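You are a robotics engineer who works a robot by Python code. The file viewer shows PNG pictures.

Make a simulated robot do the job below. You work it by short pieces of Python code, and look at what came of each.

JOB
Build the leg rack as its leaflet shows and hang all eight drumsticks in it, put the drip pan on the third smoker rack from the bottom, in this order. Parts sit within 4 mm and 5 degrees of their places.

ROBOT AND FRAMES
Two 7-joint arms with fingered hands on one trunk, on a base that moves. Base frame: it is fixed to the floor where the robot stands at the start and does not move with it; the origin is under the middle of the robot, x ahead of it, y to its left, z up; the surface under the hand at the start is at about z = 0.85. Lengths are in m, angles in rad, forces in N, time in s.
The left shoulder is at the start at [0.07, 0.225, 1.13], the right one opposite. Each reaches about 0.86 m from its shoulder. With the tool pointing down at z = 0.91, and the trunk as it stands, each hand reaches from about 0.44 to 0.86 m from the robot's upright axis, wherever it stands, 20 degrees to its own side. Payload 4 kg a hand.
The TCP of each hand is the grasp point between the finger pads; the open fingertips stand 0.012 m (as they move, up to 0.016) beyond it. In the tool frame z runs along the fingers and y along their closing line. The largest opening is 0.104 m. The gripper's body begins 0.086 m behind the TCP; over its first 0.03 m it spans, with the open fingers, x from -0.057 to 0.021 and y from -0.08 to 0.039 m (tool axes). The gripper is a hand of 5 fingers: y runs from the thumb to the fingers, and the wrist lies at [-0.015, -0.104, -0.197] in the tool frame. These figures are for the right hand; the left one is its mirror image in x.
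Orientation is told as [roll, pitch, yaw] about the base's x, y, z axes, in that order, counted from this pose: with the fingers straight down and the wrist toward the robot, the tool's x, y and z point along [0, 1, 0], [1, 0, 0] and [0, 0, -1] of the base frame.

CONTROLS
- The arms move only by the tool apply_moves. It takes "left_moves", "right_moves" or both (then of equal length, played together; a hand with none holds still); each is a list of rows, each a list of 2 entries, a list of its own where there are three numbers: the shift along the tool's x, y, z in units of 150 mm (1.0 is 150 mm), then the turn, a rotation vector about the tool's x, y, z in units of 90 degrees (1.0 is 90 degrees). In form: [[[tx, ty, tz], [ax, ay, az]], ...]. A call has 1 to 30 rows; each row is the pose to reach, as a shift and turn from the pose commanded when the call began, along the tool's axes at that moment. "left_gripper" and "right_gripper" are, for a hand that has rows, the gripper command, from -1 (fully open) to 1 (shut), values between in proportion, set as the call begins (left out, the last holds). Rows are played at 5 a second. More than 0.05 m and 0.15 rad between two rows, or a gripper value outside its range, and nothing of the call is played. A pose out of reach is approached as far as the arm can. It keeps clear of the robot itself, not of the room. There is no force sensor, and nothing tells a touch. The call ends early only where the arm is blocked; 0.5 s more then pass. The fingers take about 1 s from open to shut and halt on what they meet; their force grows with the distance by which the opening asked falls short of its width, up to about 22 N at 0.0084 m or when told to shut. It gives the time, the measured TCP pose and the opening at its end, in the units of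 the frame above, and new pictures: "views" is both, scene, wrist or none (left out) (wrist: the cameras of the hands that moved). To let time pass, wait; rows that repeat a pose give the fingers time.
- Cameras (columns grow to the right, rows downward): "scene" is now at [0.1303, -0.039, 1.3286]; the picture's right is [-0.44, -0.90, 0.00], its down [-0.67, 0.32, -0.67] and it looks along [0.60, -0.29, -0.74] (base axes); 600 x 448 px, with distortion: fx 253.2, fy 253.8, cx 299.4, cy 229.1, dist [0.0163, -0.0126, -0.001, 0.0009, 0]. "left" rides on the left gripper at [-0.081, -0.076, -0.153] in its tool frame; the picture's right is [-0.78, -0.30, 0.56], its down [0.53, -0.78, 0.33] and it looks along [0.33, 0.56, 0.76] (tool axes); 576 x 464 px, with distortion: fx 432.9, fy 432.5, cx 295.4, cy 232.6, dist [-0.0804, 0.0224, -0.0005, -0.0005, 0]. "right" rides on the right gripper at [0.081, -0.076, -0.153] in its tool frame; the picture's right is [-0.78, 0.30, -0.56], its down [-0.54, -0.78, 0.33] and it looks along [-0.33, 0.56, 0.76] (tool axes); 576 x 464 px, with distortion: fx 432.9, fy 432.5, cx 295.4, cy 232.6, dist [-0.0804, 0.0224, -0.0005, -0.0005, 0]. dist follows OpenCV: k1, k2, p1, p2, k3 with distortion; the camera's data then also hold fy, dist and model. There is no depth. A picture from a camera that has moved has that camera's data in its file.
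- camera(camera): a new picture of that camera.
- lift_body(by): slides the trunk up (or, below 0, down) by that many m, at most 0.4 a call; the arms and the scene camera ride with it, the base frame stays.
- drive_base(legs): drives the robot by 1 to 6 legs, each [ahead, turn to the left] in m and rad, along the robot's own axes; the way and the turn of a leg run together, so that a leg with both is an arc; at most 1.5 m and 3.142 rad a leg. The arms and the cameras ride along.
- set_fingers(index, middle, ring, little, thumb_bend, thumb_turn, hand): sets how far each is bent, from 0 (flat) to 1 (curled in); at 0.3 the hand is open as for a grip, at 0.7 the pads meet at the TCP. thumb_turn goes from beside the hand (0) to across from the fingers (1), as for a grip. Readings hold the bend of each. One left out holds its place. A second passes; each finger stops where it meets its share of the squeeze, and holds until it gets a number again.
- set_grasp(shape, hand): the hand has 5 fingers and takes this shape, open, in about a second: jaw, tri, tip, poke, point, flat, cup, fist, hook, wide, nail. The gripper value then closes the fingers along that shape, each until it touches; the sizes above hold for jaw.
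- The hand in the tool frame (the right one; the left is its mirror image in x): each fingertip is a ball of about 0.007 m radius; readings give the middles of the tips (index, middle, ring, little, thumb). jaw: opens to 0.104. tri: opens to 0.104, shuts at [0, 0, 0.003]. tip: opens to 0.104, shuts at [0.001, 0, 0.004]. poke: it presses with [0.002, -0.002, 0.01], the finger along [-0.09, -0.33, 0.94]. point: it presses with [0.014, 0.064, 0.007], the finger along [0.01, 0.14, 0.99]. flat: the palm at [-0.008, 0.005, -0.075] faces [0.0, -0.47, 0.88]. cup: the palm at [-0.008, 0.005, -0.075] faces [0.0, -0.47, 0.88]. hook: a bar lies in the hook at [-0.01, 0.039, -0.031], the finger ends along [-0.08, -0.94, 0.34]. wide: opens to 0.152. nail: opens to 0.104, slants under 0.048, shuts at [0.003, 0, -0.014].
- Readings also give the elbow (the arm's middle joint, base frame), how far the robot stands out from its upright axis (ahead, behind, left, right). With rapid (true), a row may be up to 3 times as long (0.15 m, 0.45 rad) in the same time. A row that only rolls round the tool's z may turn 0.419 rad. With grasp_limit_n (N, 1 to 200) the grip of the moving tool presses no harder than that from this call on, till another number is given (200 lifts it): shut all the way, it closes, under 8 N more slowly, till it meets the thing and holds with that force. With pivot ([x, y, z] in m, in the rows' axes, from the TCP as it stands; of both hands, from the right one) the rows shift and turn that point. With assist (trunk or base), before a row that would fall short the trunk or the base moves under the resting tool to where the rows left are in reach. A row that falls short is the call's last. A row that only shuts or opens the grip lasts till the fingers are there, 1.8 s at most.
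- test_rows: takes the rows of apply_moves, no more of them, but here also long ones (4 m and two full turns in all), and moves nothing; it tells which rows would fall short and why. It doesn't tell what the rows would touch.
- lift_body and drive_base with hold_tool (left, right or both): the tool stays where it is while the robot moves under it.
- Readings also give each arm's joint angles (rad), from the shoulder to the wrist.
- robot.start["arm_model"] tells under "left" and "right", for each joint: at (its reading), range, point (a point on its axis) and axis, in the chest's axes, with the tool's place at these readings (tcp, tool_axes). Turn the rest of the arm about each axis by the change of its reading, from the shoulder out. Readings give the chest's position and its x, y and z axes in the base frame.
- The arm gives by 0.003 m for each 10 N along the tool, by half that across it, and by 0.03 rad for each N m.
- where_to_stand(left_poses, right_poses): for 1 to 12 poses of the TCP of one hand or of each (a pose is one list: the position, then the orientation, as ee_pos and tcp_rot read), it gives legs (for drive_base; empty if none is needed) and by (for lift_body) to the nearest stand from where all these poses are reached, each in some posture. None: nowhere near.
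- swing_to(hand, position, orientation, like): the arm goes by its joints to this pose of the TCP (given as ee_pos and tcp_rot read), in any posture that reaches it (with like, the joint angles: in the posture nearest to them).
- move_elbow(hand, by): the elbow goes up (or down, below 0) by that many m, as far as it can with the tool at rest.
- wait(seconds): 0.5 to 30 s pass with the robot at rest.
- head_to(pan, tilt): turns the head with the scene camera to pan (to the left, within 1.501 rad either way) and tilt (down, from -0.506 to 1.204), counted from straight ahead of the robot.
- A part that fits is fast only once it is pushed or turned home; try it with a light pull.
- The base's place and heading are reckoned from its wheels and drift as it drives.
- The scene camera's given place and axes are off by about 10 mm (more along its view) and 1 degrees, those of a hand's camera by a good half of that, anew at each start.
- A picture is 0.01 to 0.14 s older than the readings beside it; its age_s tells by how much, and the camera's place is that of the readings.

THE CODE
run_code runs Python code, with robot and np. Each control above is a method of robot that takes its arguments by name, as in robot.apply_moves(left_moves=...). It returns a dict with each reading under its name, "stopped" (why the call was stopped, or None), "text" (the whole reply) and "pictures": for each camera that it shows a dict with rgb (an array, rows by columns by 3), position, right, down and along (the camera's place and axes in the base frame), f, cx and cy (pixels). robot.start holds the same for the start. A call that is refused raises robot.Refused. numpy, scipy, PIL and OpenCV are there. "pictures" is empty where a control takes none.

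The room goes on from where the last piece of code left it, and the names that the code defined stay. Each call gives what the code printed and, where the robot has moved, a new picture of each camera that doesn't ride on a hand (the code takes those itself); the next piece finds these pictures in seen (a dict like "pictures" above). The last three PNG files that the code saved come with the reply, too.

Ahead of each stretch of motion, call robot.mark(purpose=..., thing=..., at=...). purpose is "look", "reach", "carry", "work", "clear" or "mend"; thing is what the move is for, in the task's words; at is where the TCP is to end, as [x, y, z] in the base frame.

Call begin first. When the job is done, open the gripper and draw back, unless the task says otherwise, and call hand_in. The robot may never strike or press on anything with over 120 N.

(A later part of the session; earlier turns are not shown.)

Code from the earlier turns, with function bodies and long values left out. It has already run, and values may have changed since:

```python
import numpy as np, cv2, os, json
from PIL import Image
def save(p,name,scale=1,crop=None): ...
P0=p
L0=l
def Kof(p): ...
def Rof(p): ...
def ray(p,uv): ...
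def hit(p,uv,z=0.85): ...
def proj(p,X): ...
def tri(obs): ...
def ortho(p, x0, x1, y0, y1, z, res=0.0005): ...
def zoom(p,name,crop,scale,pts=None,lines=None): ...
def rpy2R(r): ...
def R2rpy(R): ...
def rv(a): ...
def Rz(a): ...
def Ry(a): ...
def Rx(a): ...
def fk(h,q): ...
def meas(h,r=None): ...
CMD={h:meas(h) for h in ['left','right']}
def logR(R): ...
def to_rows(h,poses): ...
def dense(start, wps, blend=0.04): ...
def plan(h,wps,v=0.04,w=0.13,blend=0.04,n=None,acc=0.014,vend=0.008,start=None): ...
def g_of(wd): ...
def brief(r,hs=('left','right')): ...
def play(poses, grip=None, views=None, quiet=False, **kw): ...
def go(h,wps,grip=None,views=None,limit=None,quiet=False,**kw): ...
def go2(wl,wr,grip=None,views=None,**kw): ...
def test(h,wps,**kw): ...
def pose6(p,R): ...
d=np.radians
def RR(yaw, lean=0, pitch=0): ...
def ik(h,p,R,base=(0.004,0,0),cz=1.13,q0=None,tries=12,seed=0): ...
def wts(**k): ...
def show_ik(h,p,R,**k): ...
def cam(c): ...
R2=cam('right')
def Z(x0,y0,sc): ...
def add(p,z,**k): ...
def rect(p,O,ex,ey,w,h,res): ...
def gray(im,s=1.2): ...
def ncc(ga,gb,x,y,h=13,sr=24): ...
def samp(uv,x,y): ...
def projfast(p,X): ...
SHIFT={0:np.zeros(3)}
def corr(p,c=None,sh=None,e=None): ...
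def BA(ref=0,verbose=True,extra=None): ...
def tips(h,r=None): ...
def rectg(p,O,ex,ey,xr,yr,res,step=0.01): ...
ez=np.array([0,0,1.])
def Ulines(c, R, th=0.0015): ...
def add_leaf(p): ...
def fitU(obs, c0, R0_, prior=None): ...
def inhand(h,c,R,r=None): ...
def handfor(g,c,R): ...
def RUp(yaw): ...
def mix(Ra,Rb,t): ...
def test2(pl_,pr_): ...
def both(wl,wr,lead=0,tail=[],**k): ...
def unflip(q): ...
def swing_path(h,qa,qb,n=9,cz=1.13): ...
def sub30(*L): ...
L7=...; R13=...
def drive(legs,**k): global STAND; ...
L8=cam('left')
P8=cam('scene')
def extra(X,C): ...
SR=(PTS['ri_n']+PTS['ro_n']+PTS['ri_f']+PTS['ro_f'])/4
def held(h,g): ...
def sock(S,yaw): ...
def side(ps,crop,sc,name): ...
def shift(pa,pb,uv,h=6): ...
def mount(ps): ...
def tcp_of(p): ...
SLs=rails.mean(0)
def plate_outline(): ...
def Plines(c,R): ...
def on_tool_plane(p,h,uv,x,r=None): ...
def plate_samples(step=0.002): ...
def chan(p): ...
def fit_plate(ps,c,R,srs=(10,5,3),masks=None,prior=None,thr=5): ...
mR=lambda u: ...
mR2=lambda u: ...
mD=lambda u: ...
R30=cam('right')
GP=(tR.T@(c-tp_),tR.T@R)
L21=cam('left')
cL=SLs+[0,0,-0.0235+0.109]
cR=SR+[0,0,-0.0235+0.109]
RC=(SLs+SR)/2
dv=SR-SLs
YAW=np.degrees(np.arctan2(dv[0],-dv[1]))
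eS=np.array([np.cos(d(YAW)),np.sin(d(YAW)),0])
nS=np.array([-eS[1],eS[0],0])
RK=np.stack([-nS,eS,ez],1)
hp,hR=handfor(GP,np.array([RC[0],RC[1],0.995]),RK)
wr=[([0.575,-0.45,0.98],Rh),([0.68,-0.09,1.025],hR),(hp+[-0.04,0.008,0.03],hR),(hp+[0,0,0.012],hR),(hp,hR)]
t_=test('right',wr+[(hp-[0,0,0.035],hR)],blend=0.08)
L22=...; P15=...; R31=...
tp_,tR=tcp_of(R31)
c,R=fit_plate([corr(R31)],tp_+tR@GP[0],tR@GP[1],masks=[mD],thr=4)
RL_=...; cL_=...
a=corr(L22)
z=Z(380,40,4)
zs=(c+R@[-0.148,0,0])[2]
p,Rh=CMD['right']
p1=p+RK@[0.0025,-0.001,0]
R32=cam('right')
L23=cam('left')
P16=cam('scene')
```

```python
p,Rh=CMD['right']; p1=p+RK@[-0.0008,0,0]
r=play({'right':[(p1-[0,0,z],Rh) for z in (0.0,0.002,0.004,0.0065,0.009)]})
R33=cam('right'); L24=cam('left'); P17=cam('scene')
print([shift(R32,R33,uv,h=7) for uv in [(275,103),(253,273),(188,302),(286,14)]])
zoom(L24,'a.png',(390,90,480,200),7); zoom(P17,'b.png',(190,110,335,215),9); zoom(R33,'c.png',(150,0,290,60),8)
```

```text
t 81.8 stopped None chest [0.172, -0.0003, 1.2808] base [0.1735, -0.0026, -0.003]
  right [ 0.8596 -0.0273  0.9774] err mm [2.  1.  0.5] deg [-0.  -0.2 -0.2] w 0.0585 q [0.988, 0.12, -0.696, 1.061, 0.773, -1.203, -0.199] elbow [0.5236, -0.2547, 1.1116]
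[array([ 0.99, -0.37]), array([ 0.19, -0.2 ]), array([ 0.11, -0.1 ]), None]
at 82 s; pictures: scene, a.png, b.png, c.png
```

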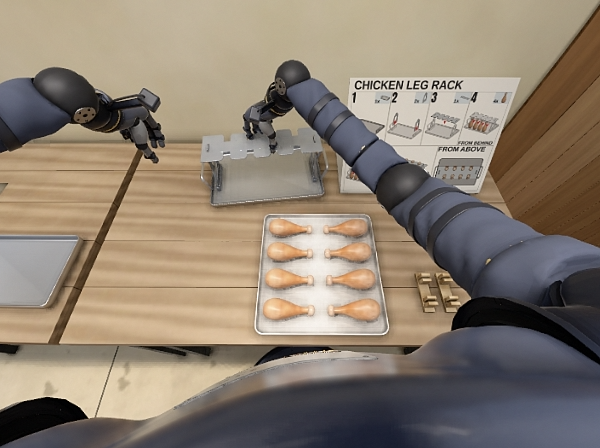

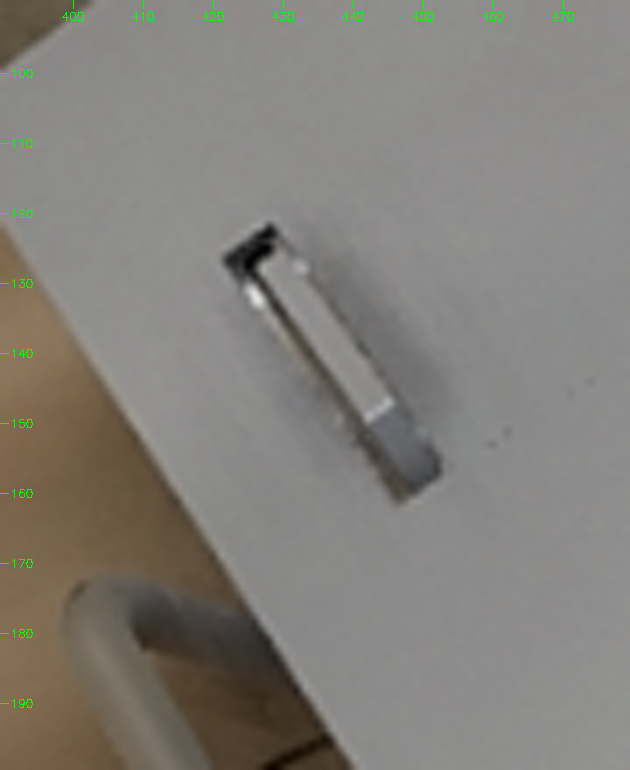

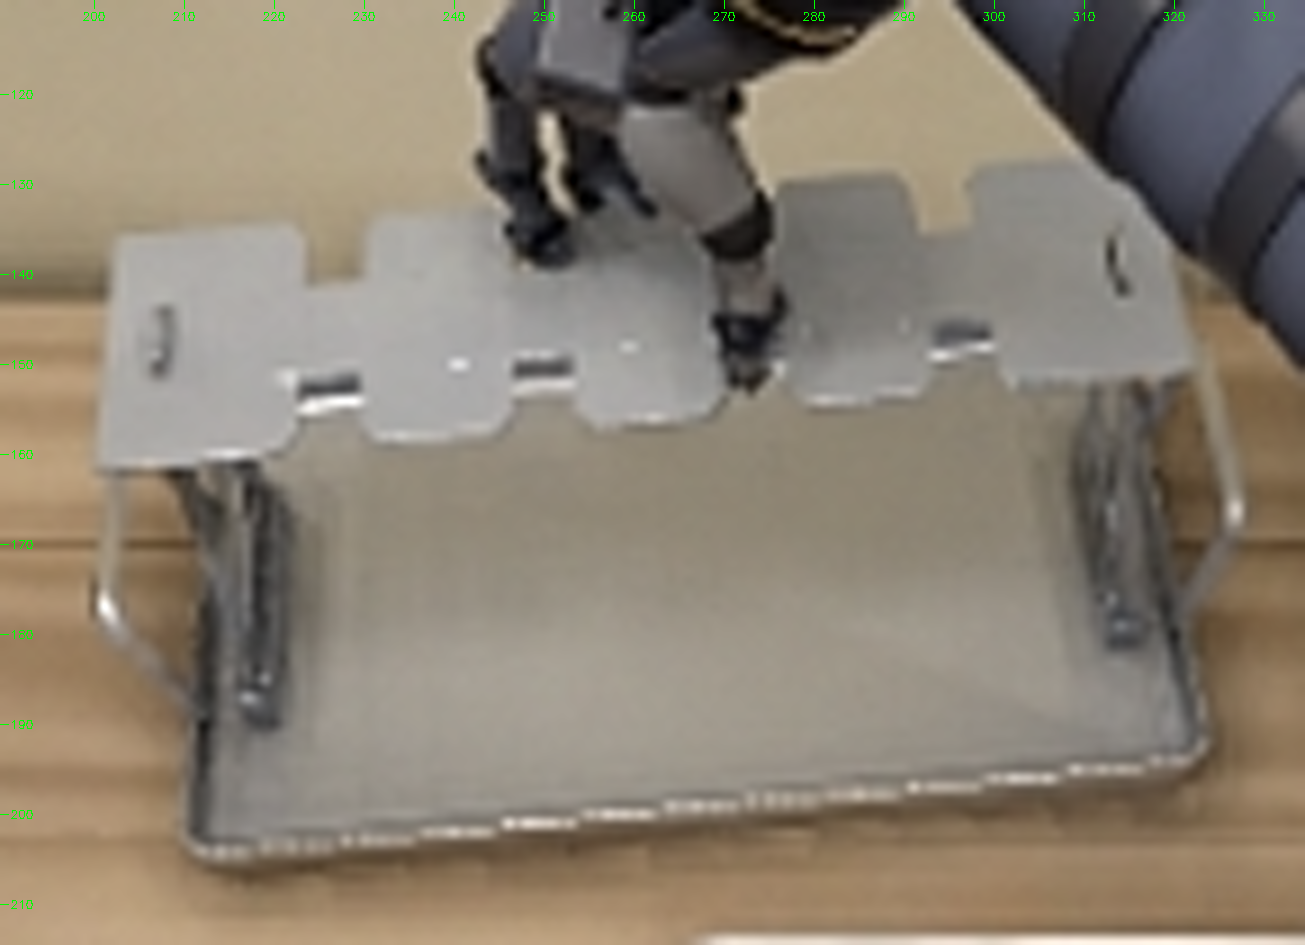

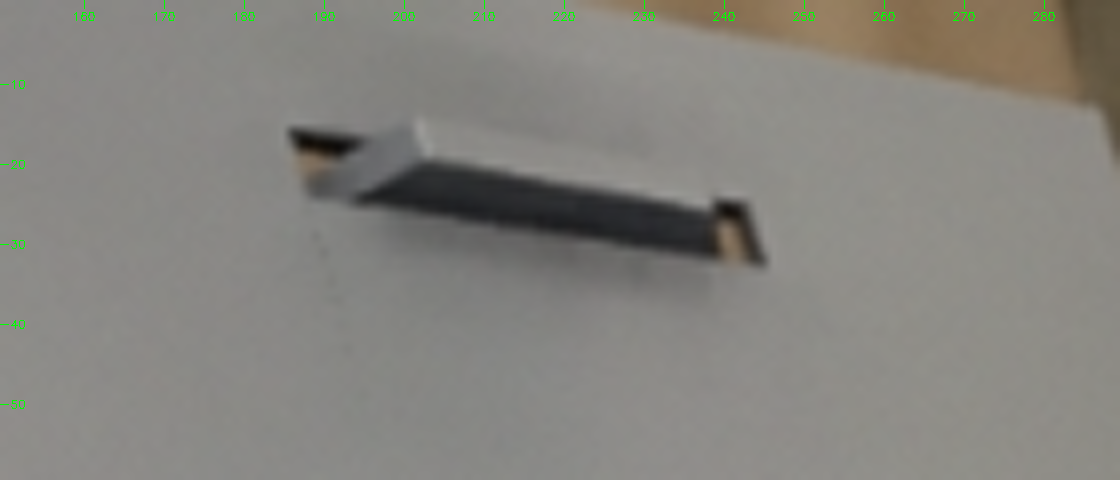

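```python
p,Rh=CMD['right']; p1=p+RK@[0.0005,-0.0006,0]
r=play({'right':[(p1-[0,0,z],Rh) for z in (0.003,0.007,0.011,0.014,0.016)]})
R34=cam('right'); L25=cam('left'); P18=cam('scene')
print([shift(R33,R34,uv,h=7) for uv in [(275,103),(253,273),(188,302)]])
zoom(L25,'a.png',(390,90,520,230),6); zoom(corr(P18),'b.png',(190,110,335,215),9,lines=Plines(np.array([RC[0],RC[1],0.9655]),RK)); zoom(R34,'c.png',(120,0,330,110),6)
```

```text
t 83.1 stopped None chest [0.1719, -0.0004, 1.2808] base [0.1735, -0.0026, -0.003]
  right [ 0.8583 -0.0271  0.9606] err mm [ 1.4  1.7 -0.3] deg [ 0.  -0.2 -0.2] w 0.0585 q [0.97, 0.115, -0.702, 1.04, 0.768, -1.171, -0.211] elbow [0.5208, -0.2507, 1.1072]
[array([ 0.12, -0.78]), array([ 0.63, -0.15]), array([ 0.26, -0.25])]
at 83 s; pictures: scene, a.png, b.png, c.png
```

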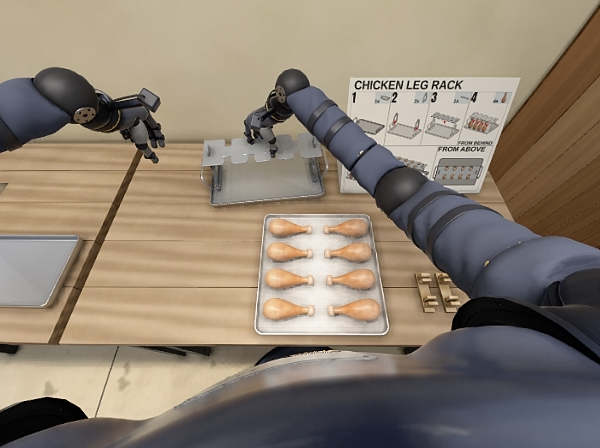

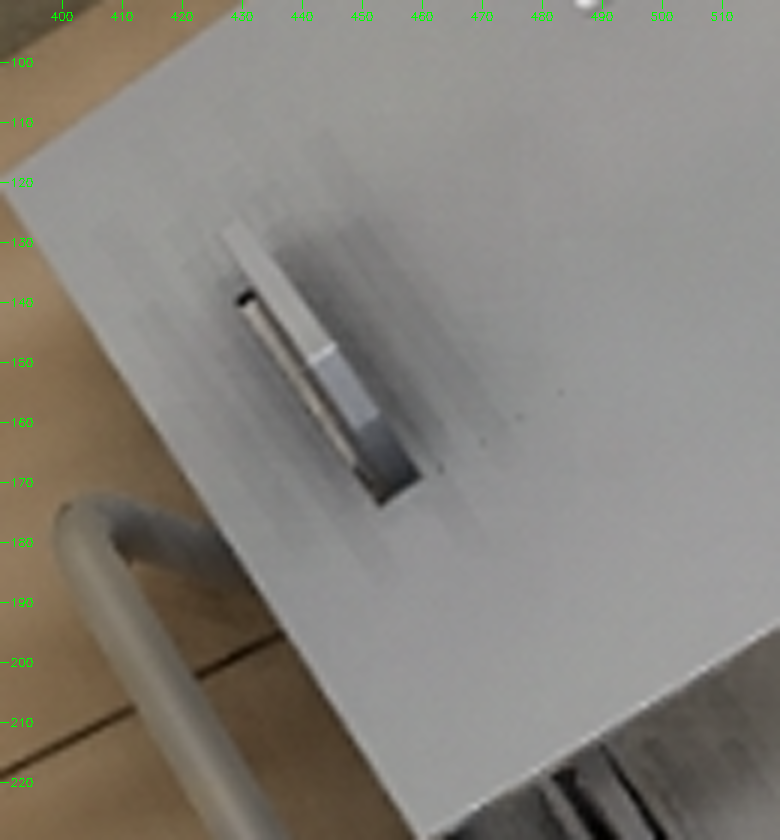

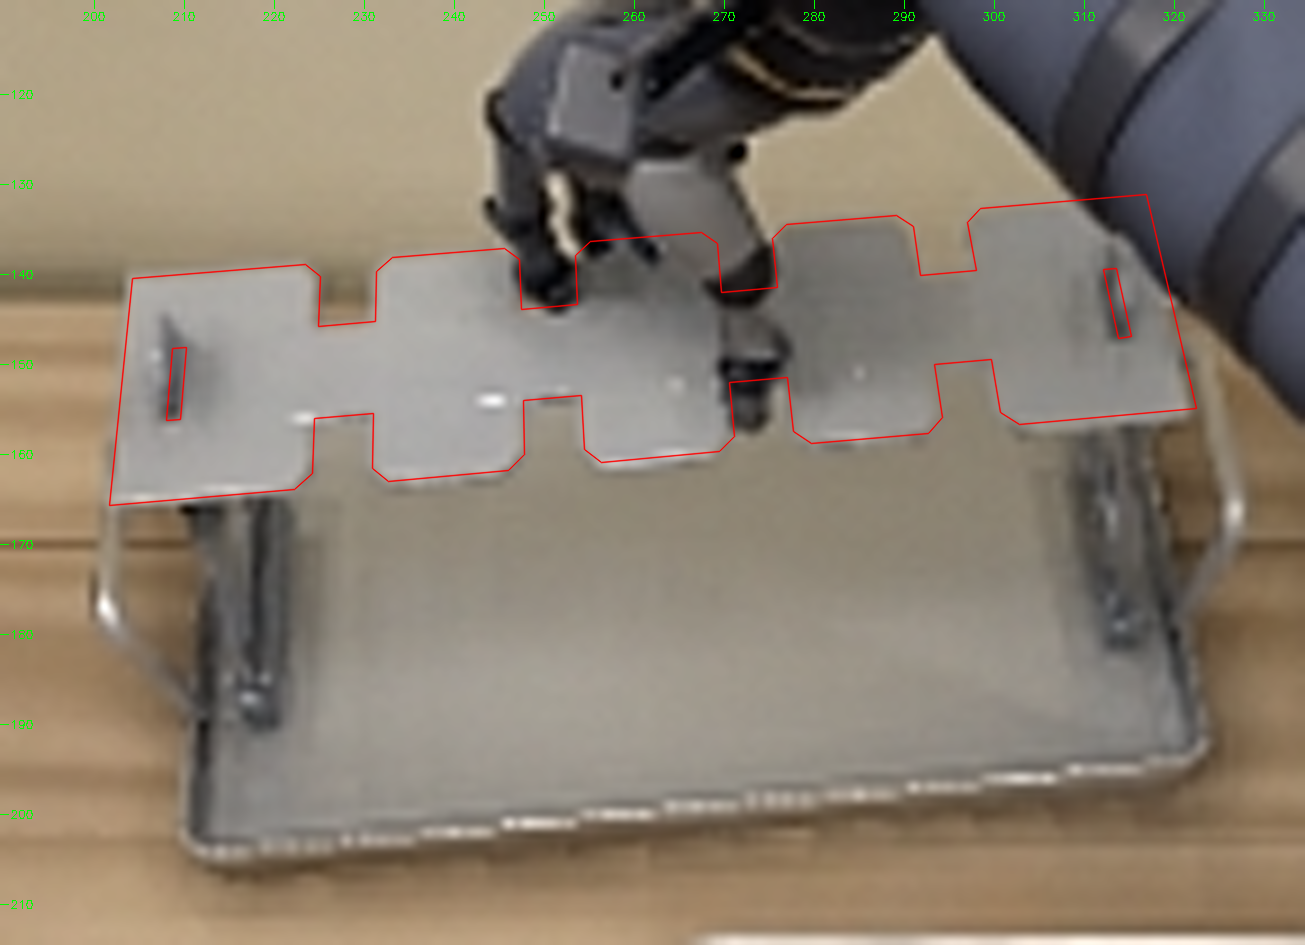

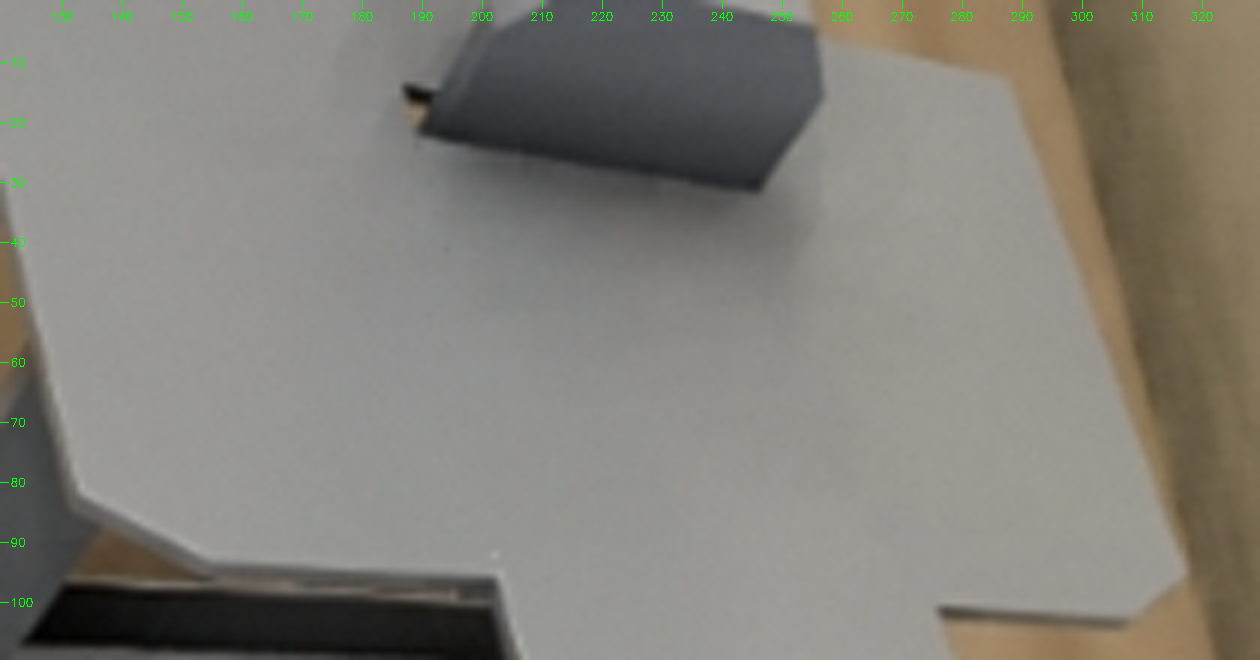

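```python
robot.mark(purpose='work',thing='press the top plate home',at=list(CMD['right'][0]-[0,0,0.003]))
p,Rh=CMD['right']
r=play({'right':[(p-[0,0,z],Rh) for z in (0.0015,0.003)]})
L26=cam('left'); print('plate moved px',shift(L25,L26,(460,228),h=8),shift(L25,L26,(453,173),h=6),'handle',shift(L25,L26,(403,176),h=8))
def corr0(p): return corr(p,sh=SHIFT.get(p['stand']))
eT=np.array([np.cos(d(-12.45)),np.sin(d(-12.45)),0]); nTy=np.array([-eT[1],eT[0],0])
OT=np.array([0.55,-0.11,0.868])
Image.fromarray(rectg(corr0(L7),OT,-nTy,eT,(-0.15,0.05),(0.0,0.15),0.0002)).save('a.png')
Image.fromarray(rectg(corr0(R2),OT,-nTy,eT,(-0.06,0.16),(-0.17,0.15),0.00033)).save('b.png')
Image.fromarray(rectg(corr(P18),OT,-nTy,eT,(-0.17,0.17),(-0.2,0.16),0.0004,0.02)).save('c.png')
```

```text
t 83.8 stopped None chest [0.1717, -0.0003, 1.2809] base [0.1735, -0.0026, -0.003]
  right [ 0.8586 -0.0272  0.9607] err mm [1.7 1.6 2.8] deg [-0.  -0.2 -0.2] w 0.0584 q [0.967, 0.119, -0.702, 1.044, 0.768, -1.169, -0.213] elbow [0.5197, -0.2505, 1.1091]
plate moved px [ 0.91 -0.49] [ 1.22 -0.49] handle [ 0.16 -0.19]
at 84 s; pictures: scene, a.png, b.png, c.png
```

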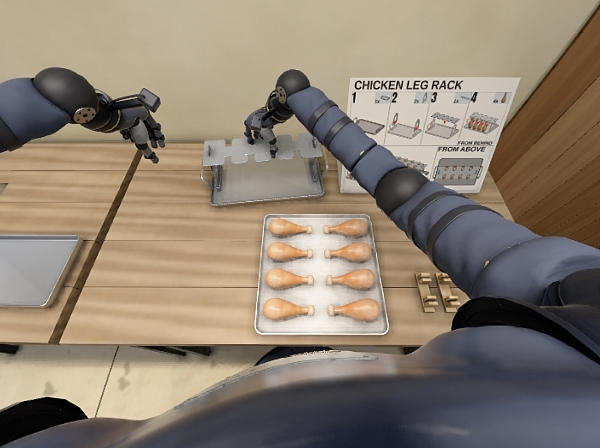

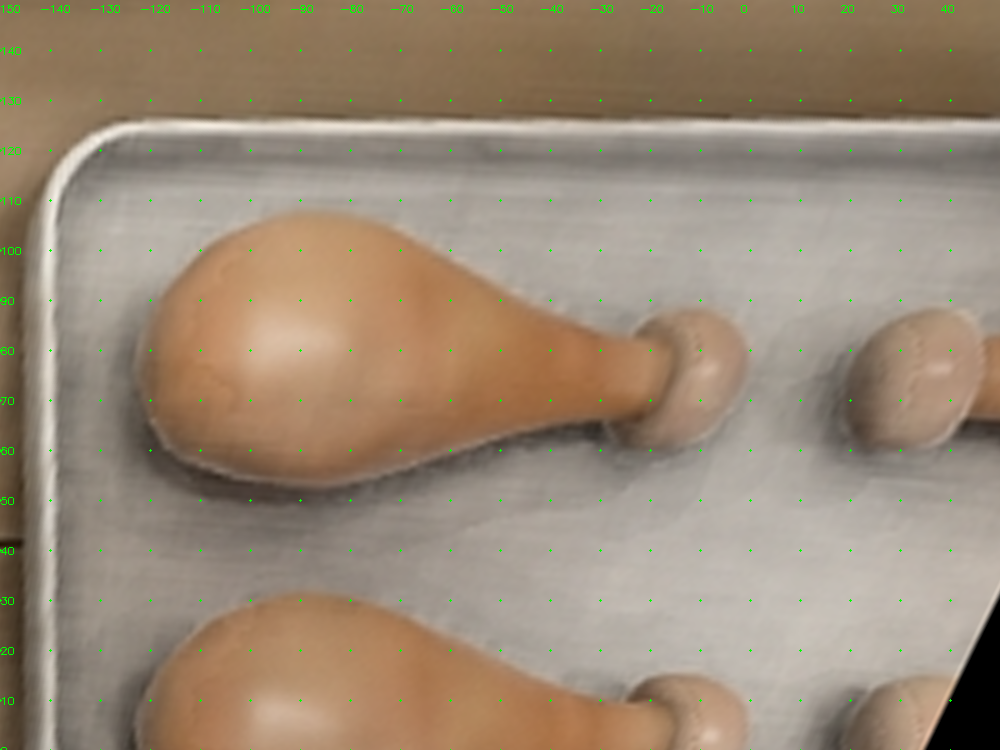

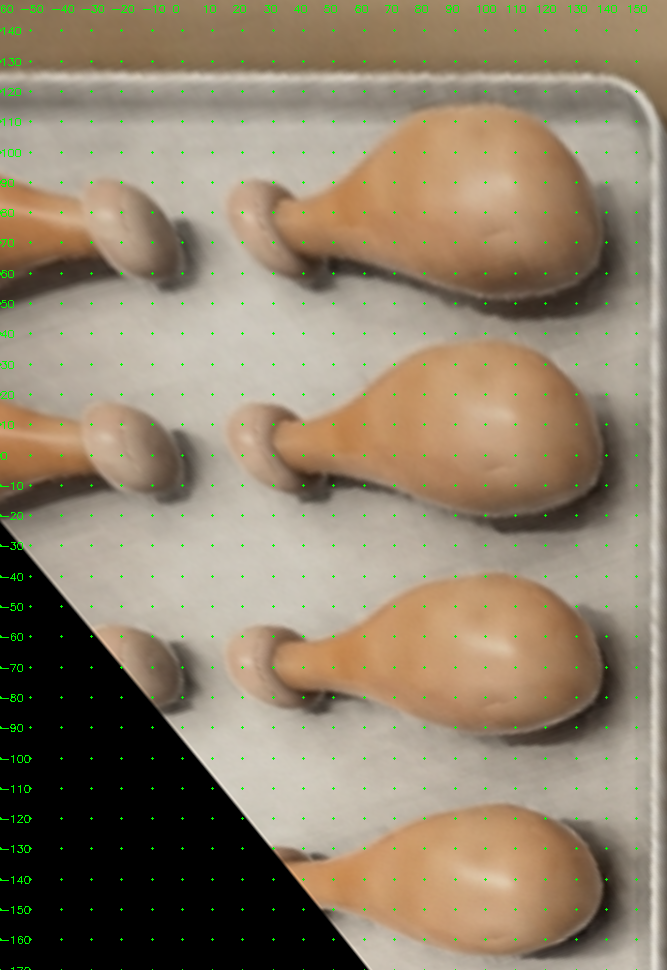

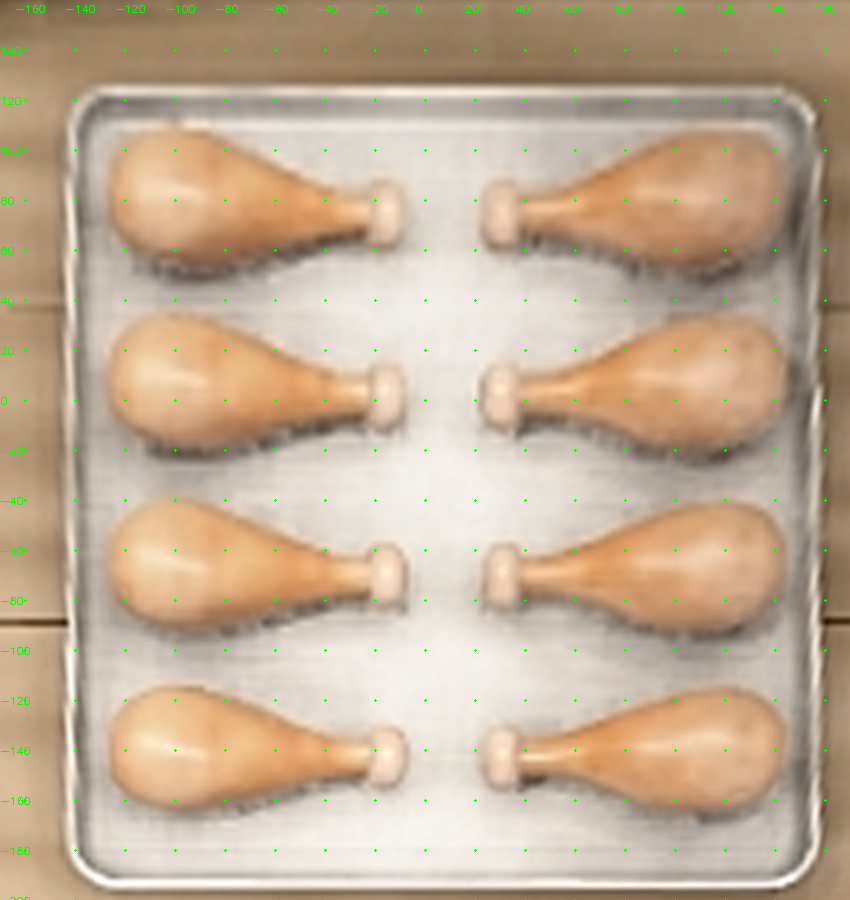

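```python
def wallimg(p,off):
    O=eT*off+nTy*0.0+[0,0,0.9]
    im,uv=rect(corr0(p),O+nTy*0.55,-nTy,ez,0.55,0.3,0.002); g=cv2.cvtColor(im,cv2.COLOR_RGB2GRAY).astype(np.float32)
    rgb=im.astype(float); ok=(uv[...,0]>3)&(uv[...,0]<p['rgb'].shape[1]-3)&(uv[...,1]>3)&(uv[...,1]<p['rgb'].shape[0]-3)&(rgb[...,0]>rgb[...,2]+15)&(g>90)&(rgb[...,0]-rgb[...,1]<22)
    ok=cv2.erode(ok.astype(np.uint8),np.ones((15,15)))>0; m=ok.astype(np.float32)
    f=lambda s:cv2.GaussianBlur(g*m,(0,0),s)/(cv2.GaussianBlur(m,(0,0),s)+1e-6)
    return f(2)-f(8),cv2.erode(ok.astype(np.uint8),np.ones((15,15)))>0
for pa,pb in [(L7,L8),(L7,P8),(L0,L8),(P0,L7)]:
    sc=[]
    for off in np.arange(0.99,1.10,0.01):
        a,ma=wallimg(pa,off); b,mb=wallimg(pb,off); m=ma&mb
        sc.append(np.corrcoef(a[m],b[m])[0,1] if m.sum()>500 else np.nan)
    print(np.round(sc,2))
zoom(corr(P18),'a.png',(255,205,390,335),8)
zoom(corr0(R13),'b.png',(280,360,480,464),6)
```

```text
[0.9  0.74 0.77 0.75 0.68 0.6  0.5  0.4  0.31 0.3  0.37 0.49]
[ 0.91  0.7   0.48  0.35  0.29  0.24  0.08 -0.04 -0.1  -0.1  -0.09  0.03]
[0.9  0.74 0.66 0.61 0.55 0.54 0.44 0.35 0.34 0.29 0.29 0.25]
[ 0.76  0.54  0.55  0.55  0.49  0.39  0.31  0.2   0.06  0.01 -0.04 -0.01]
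at 84 s; pictures: a.png, b.png
```

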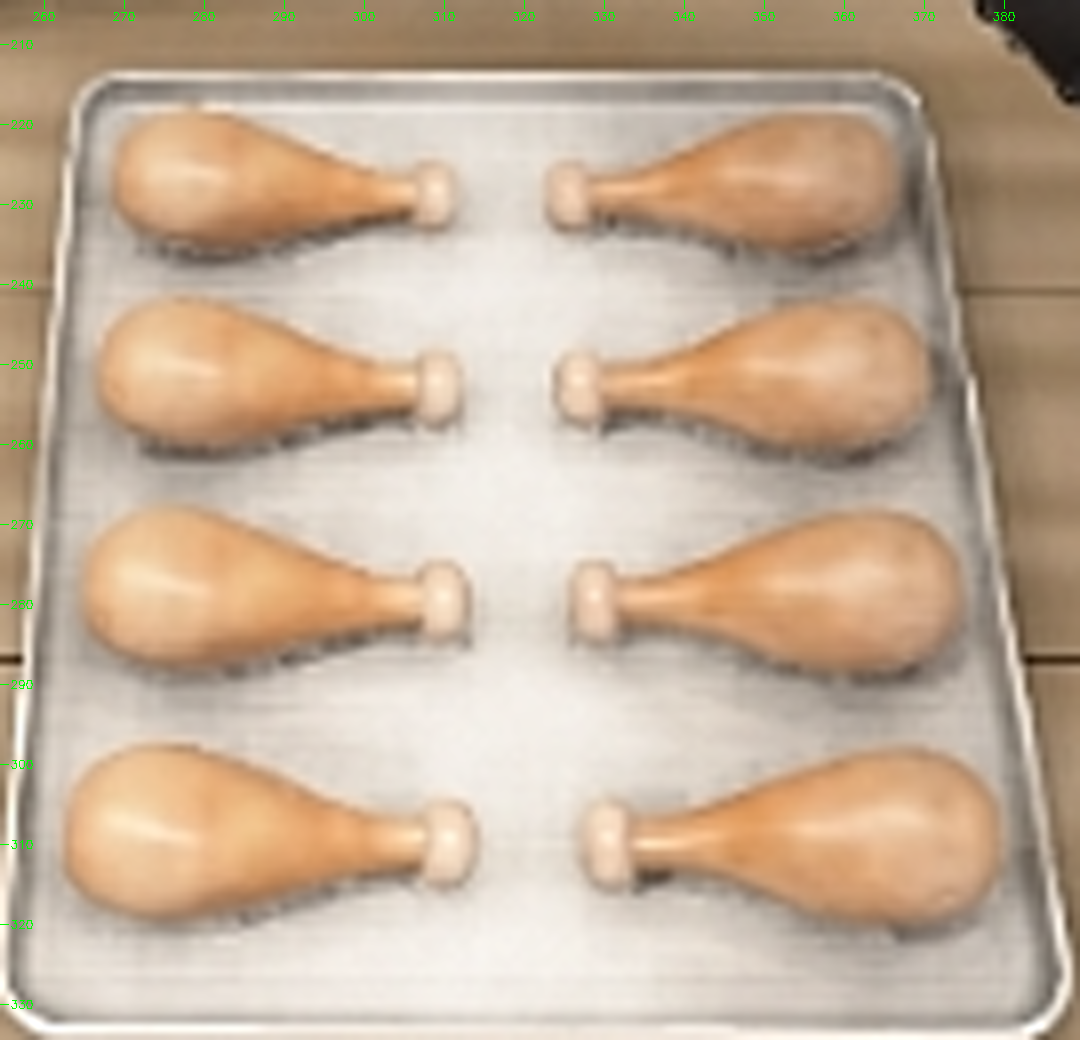

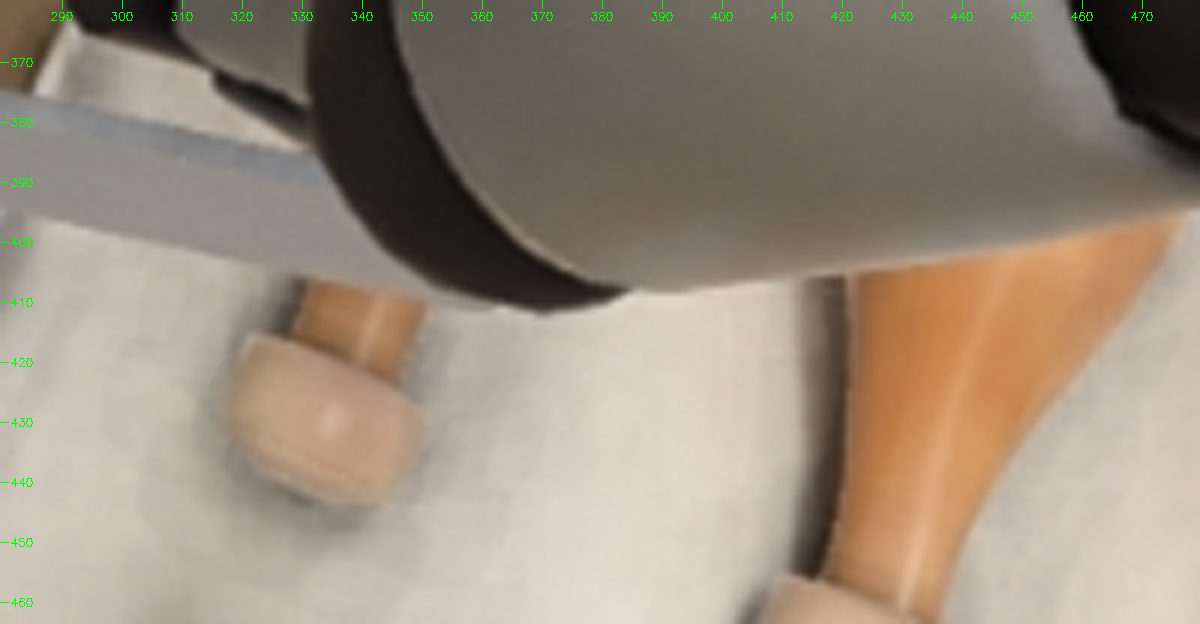

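```python
def wallimg(p,off):
    O=eT*off+[0,0,0.95]
    im,uv=rect(corr0(p),O+nTy*0.6,-nTy,ez,0.62,0.25,0.002); g=cv2.cvtColor(im,cv2.COLOR_RGB2GRAY).astype(np.float32)
    rgb=cv2.GaussianBlur(im,(0,0),1.5).astype(float); ok=(uv[...,0]>3)&(uv[...,0]<p['rgb'].shape[1]-3)&(uv[...,1]>3)&(uv[...,1]<p['rgb'].shape[0]-3)&(rgb[...,0]>rgb[...,2]+15)&(g>90)&(rgb[...,0]-rgb[...,1]<22)
    ok=cv2.erode(ok.astype(np.uint8),np.ones((9,9)))>0; m=ok.astype(np.float32)
    f=lambda s:cv2.GaussianBlur(g*m,(0,0),s)/(cv2.GaussianBlur(m,(0,0),s)+1e-6)
    return f(2)-f(7),cv2.erode(ok.astype(np.uint8),np.ones((13,13)),borderValue=0)>0
offs=np.arange(0.96,1.10,0.01); print(offs)
for pa,pb in [(L7,L8),(L0,L8),(L0,L7),(L21,L7)]:
    sc=[]
    for off in offs:
        a,ma=wallimg(pa,off); b,mb=wallimg(pb,off); m=ma&mb
        sc.append(np.corrcoef(a[m],b[m])[0,1] if m.sum()>500 else np.nan)
    print(np.round(sc,2))
Image.fromarray(np.vstack([np.clip(128+60*wallimg(p,1.02)[0]*wallimg(p,1.02)[1],0,255).astype(np.uint8) for p in [L7,L8,L0,L21]])).resize((620,1000)).save('a.png')
```

```text
[0.96 0.97 0.98 0.99 1.   1.01 1.02 1.03 1.04 1.05 1.06 1.07 1.08 1.09 1.1 ]
[0.29 0.33 0.4  0.41 0.49 0.66  nan  nan  nan  nan  nan  nan  nan  nan  nan]
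[0.09 0.24 0.37 0.39 0.5  0.59 0.6  0.52 0.52 0.52 0.47 0.41 0.39 0.34 0.33]
[0.16 0.1  0.2  0.31  nan  nan  nan  nan  nan  nan  nan  nan  nan  nan  nan]
[0.25 0.27 0.24 0.34  nan  nan  nan  nan  nan  nan  nan  nan  nan  nan  nan]
at 84 s; pictures: a.png
```

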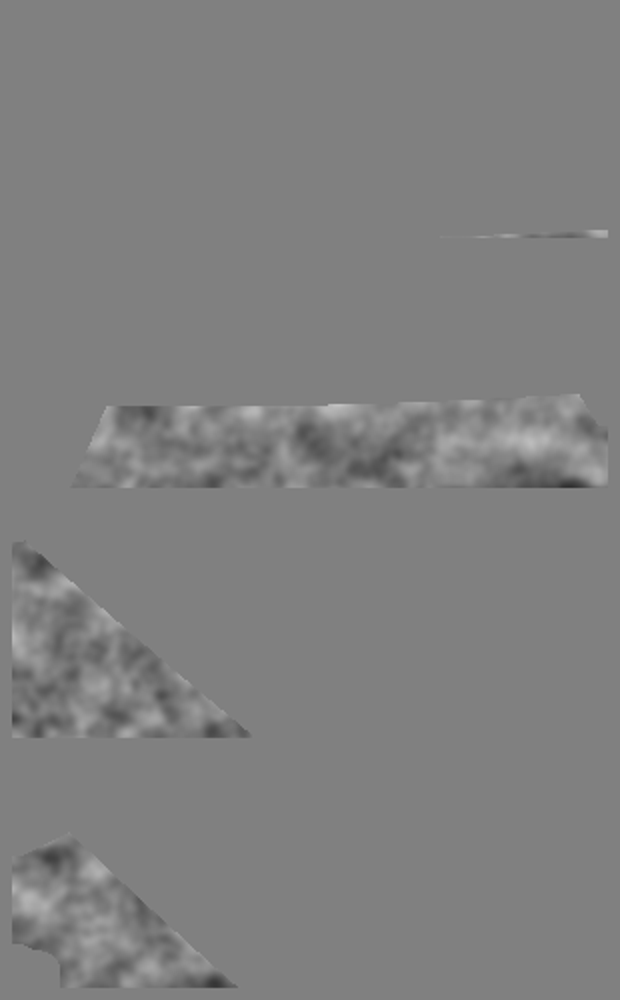

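```python
z=Z(255,205,8); a=corr(P18)
KP={'L1':(434,195),'L2':(438,387),'L3':(443,601),'L4':(450,843),'R1':(568,197),'R2':(579,388),'R3':(594,603),'R4':(606,846)}
X,e=tri([(a,z(*KP['R1'])),(corr0(R13),Z(280,360,6)(328,422)),(corr0(L7),(543.3,311.7))]); print(X,e)
KZ=0.866; KN0={k:hit(a,z(*v),KZ) for k,v in KP.items()}; print(KN0)
RT=RR(-12.45,0)
p,Rh=CMD['right']; p0=p+[0,0,0.003]
ps=[(p0,Rh),(p0,Rh),(p0+[0,0,0.006],Rh),(p0+[0,0,0.018],Rh)]
k=KN0['R1']
ps+=plan('right',[(p0+[-0.005,0,0.045],Rh),(p0+[-0.12,-0.06,0.04],mix(Rh,RT,0.6)),(k+[0,0,0.07],RT),(k+[0,0,0.035],RT)],start=ps[-1],blend=0.06)
t_=robot.test_rows(right_moves=to_rows('right',ps)); print(len(ps),t_['text'][:60])
if 'every row' in t_['text']:
    robot.mark(purpose='clear',thing='top plate',at=list(p0+[0,0,0.045]))
    r=play({'right':ps[:6]},{'right':g_of(0.075)},quiet=True)
    robot.mark(purpose='reach',thing='drumstick 1',at=list(k))
    r=play({'right':ps[6:]},{'right':g_of(0.042)})
    R35=cam('right'); P19=cam('scene'); zoom(corr(R35),'a.png',(100,170,450,464),3,pts=[k,KN0['L1']]); zoom(corr(P19),'b.png',(190,110,335,215),8,lines=Plines(np.array([RC[0],RC[1],0.9645]),RK))
```

```text
[ 0.6147 -0.1555  0.8701] [array([ 0.2, -0.2]), array([1.3, 0.2]), array([-1.1, -0.2])]
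{'L1': array([ 0.6271, -0.1109,  0.866 ]), 'L2': array([ 0.556 , -0.0953,  0.866 ]), 'L3': array([ 0.4852, -0.0799,  0.866 ]), 'L4': array([ 0.4142, -0.0649,  0.866 ]), 'R1': array([ 0.6164, -0.1557,  0.866 ]), 'R2': array([ 0.5458, -0.1401,  0.866 ]), 'R3': array([ 0.4747, -0.1251,  0.866 ]), 'R4': array([ 0.4038, -0.1087,  0.866 ])}
16 every row is in reach
right fingertips at the last pose, as 
t 88.7 stopped None chest [0.1718, 0.0005, 1.2794] base [0.1735, -0.0026, -0.003]
  right [ 0.6187 -0.1548  0.9014] err mm [2.3 0.9 0.4] deg [-0.2 -0.   0. ] w 0.0388 q [0.243, 0.499, -0.703, 2.162, 0.002, -1.639, 1.0] elbow [0.3268, -0.3708, 0.9949]
at 89 s; pictures: scene, a.png, b.png
```

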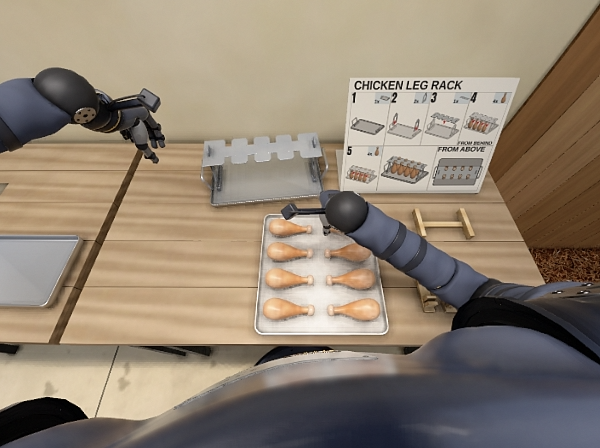

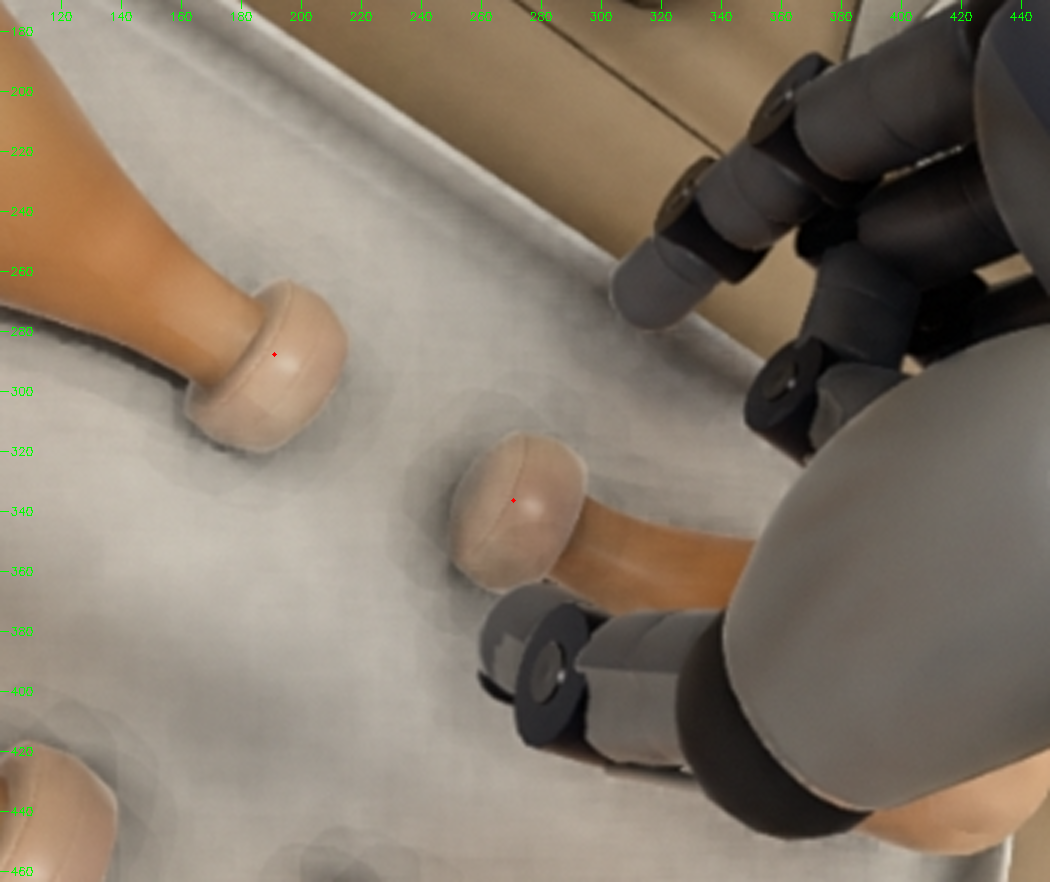

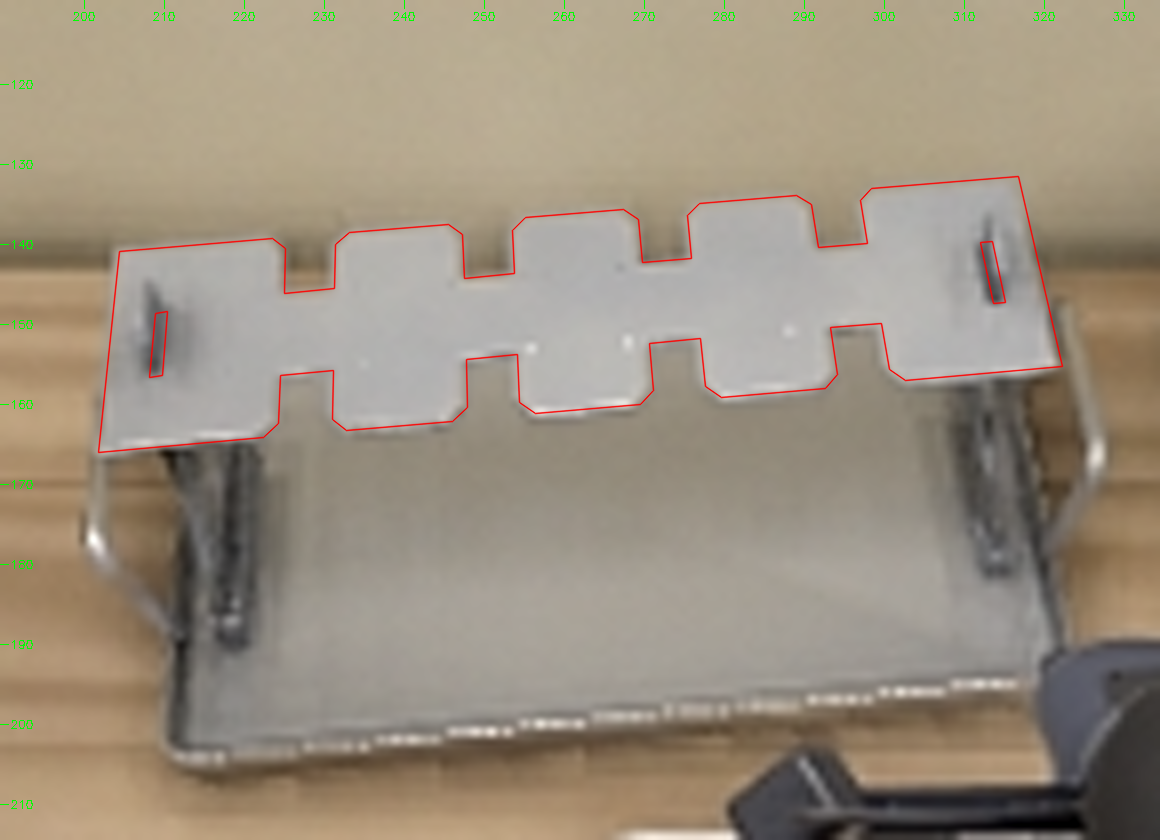

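```python
z3=Z(100,170,3)
for n,uv in [('R1',(519,511)),('L1',(267,367))]:
    X,e=tri([(corr(R35),z3(*uv)),(corr(P18),z(*KP[n]))]); print(n,X,e,np.round(1000*(hit(corr(R35),z3(*uv),0.867)-KN0[n])@np.stack([-nTy,eT,ez],1),1))
tp_,tR=tcp_of(R35); print(tp_-CMD['right'][0])
```

```text
R1 [ 0.6136 -0.1545  0.8709] [array([ 0.2, -0.1]), array([-0.,  0.])] [ 1.3 -1.6  1. ]
L1 [ 0.6235 -0.1094  0.8714] [array([ 1.7, -0.5]), array([-0.2,  0.2])] [-0.3 -2.7  1. ]
[ 0.0023  0.0037 -0.0012]
at 89 s; pictures: none, as the robot has not moved
```

```python
k=np.array([0.614,-0.1545,0.870])-0.001*nTy
bias=np.array([0.002,0.002,-0.0003])
pk=k-RT@[0.0003,0,0.0035]-bias
r=go('right',[(pk+[0,0,0.012],RT),(pk,RT)],v=0.012,blend=0.01,vend=0.005)
R36=cam('right')
r=play({'right':[CMD['right']]},{'right':g_of(0.012)},grasp_limit_n=8); print(r['right_fingertips'])
R37=cam('right'); side([R36,R37],(220,220,400,420),4,'a.png')
```

```text
t 89.6 stopped None chest [0.1719, 0.0004, 1.2799] base [0.1735, -0.0026, -0.003]
  right [ 0.6131 -0.1581  0.8737] err mm [ 1.4 -0.3 -0.1] deg [-0.2 -0.   0. ] w 0.0388 q [0.197, 0.522, -0.726, 2.121, -0.028, -1.553, 1.033] elbow [0.314, -0.3751, 0.9972]
t 90.9 stopped None chest [0.1718, 0.0005, 1.2798] base [0.1735, -0.0026, -0.003]
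  right [ 0.6128 -0.158   0.874 ] err mm [ 1.1 -0.2  0.2] deg [-0.2 -0.   0. ] w 0.0182 q [0.197, 0.524, -0.724, 2.122, -0.028, -1.555, 1.033] elbow [0.314, -0.3751, 0.9972]
[[0.0004, 0.0162, 0.0041], [-0.0073, -0.0024, -0.0527], [-0.0251, -0.0071, -0.0599], [-0.0355, -0.0088, -0.0662], [0.0002, -0.0187, 0.0029]]
at 91 s; pictures: scene, a.png
```

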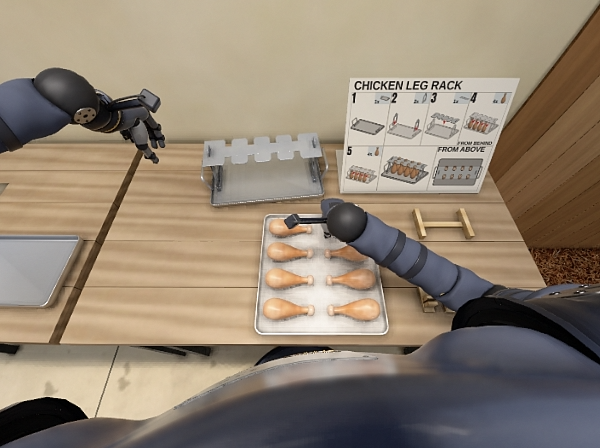

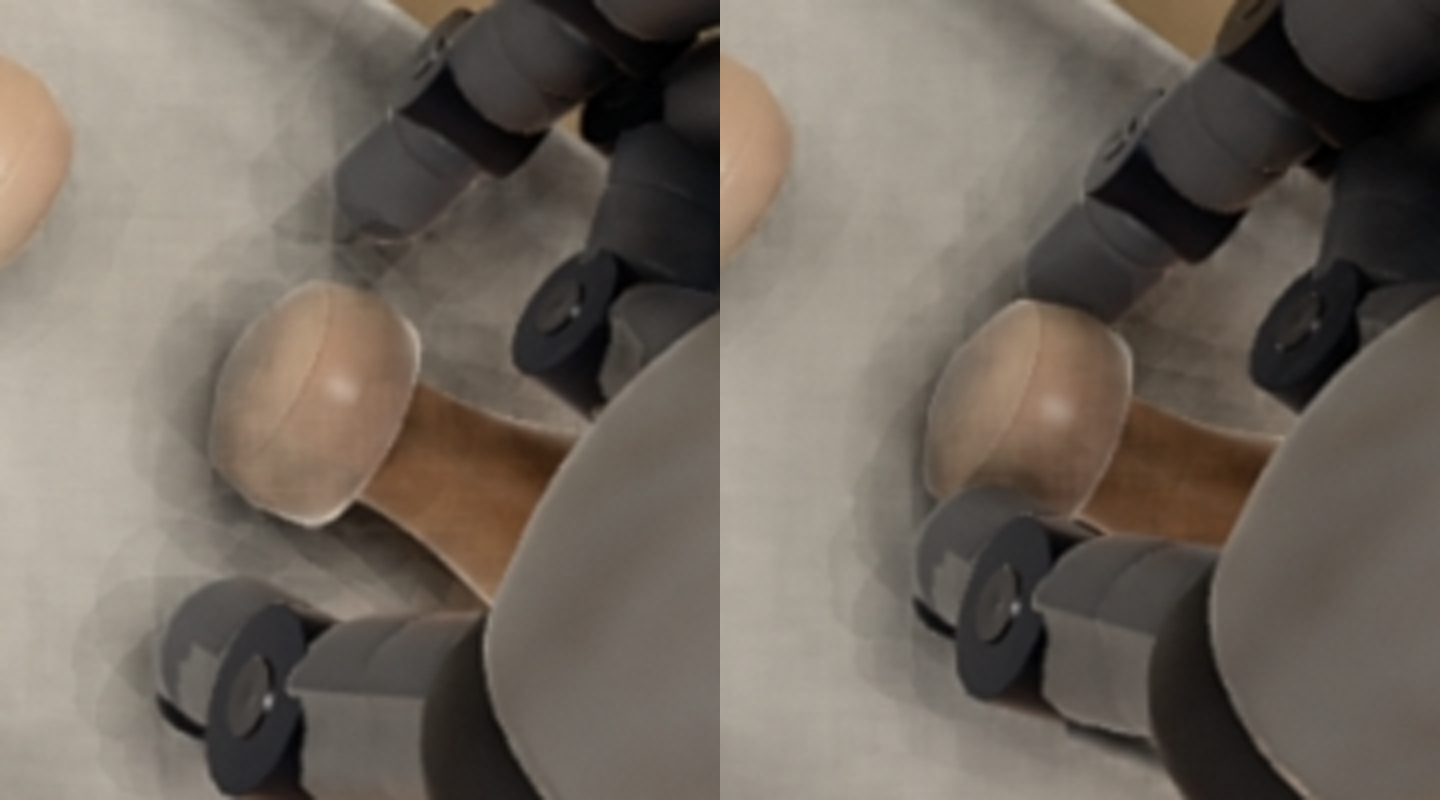

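```python
robot.mark(purpose='carry',thing='drumstick 1',at=list(pk+[0,0,0.1]-0.045*nTy))
p,Rh=CMD['right']
r=go('right',[(p+[0,0,0.04]-0.004*nTy,Rh),(p+[0,0,0.07]-0.02*nTy,Rh),(p+[0,0,0.088]-0.04*nTy,Rh)],v=0.018,blend=0.03,vend=0.008); print(r['right_fingertips'])
R38=cam('right'); P20=cam('scene'); zoom(R38,'a.png',(150,220,420,464),4); zoom(P20,'b.png',(280,170,400,270),8)
```

```text
t 92.7 stopped None chest [0.1716, 0.0003, 1.279] base [0.1735, -0.0026, -0.003]
  right [ 0.6039 -0.1956  0.9632] err mm [0.8 1.2 1.4] deg [-0.1 -0.   0. ] w 0.0127 q [0.265, 0.614, -0.564, 2.342, 0.175, -1.768, 0.958] elbow [0.3298, -0.4059, 1.0187]
[[0.0012, 0.0132, 0.0047], [-0.0092, -0.0047, -0.0466], [-0.0243, -0.007, -0.0568], [-0.0351, -0.008, -0.0622], [0.001, -0.0141, 0.003]]
at 93 s; pictures: scene, a.png, b.png
```

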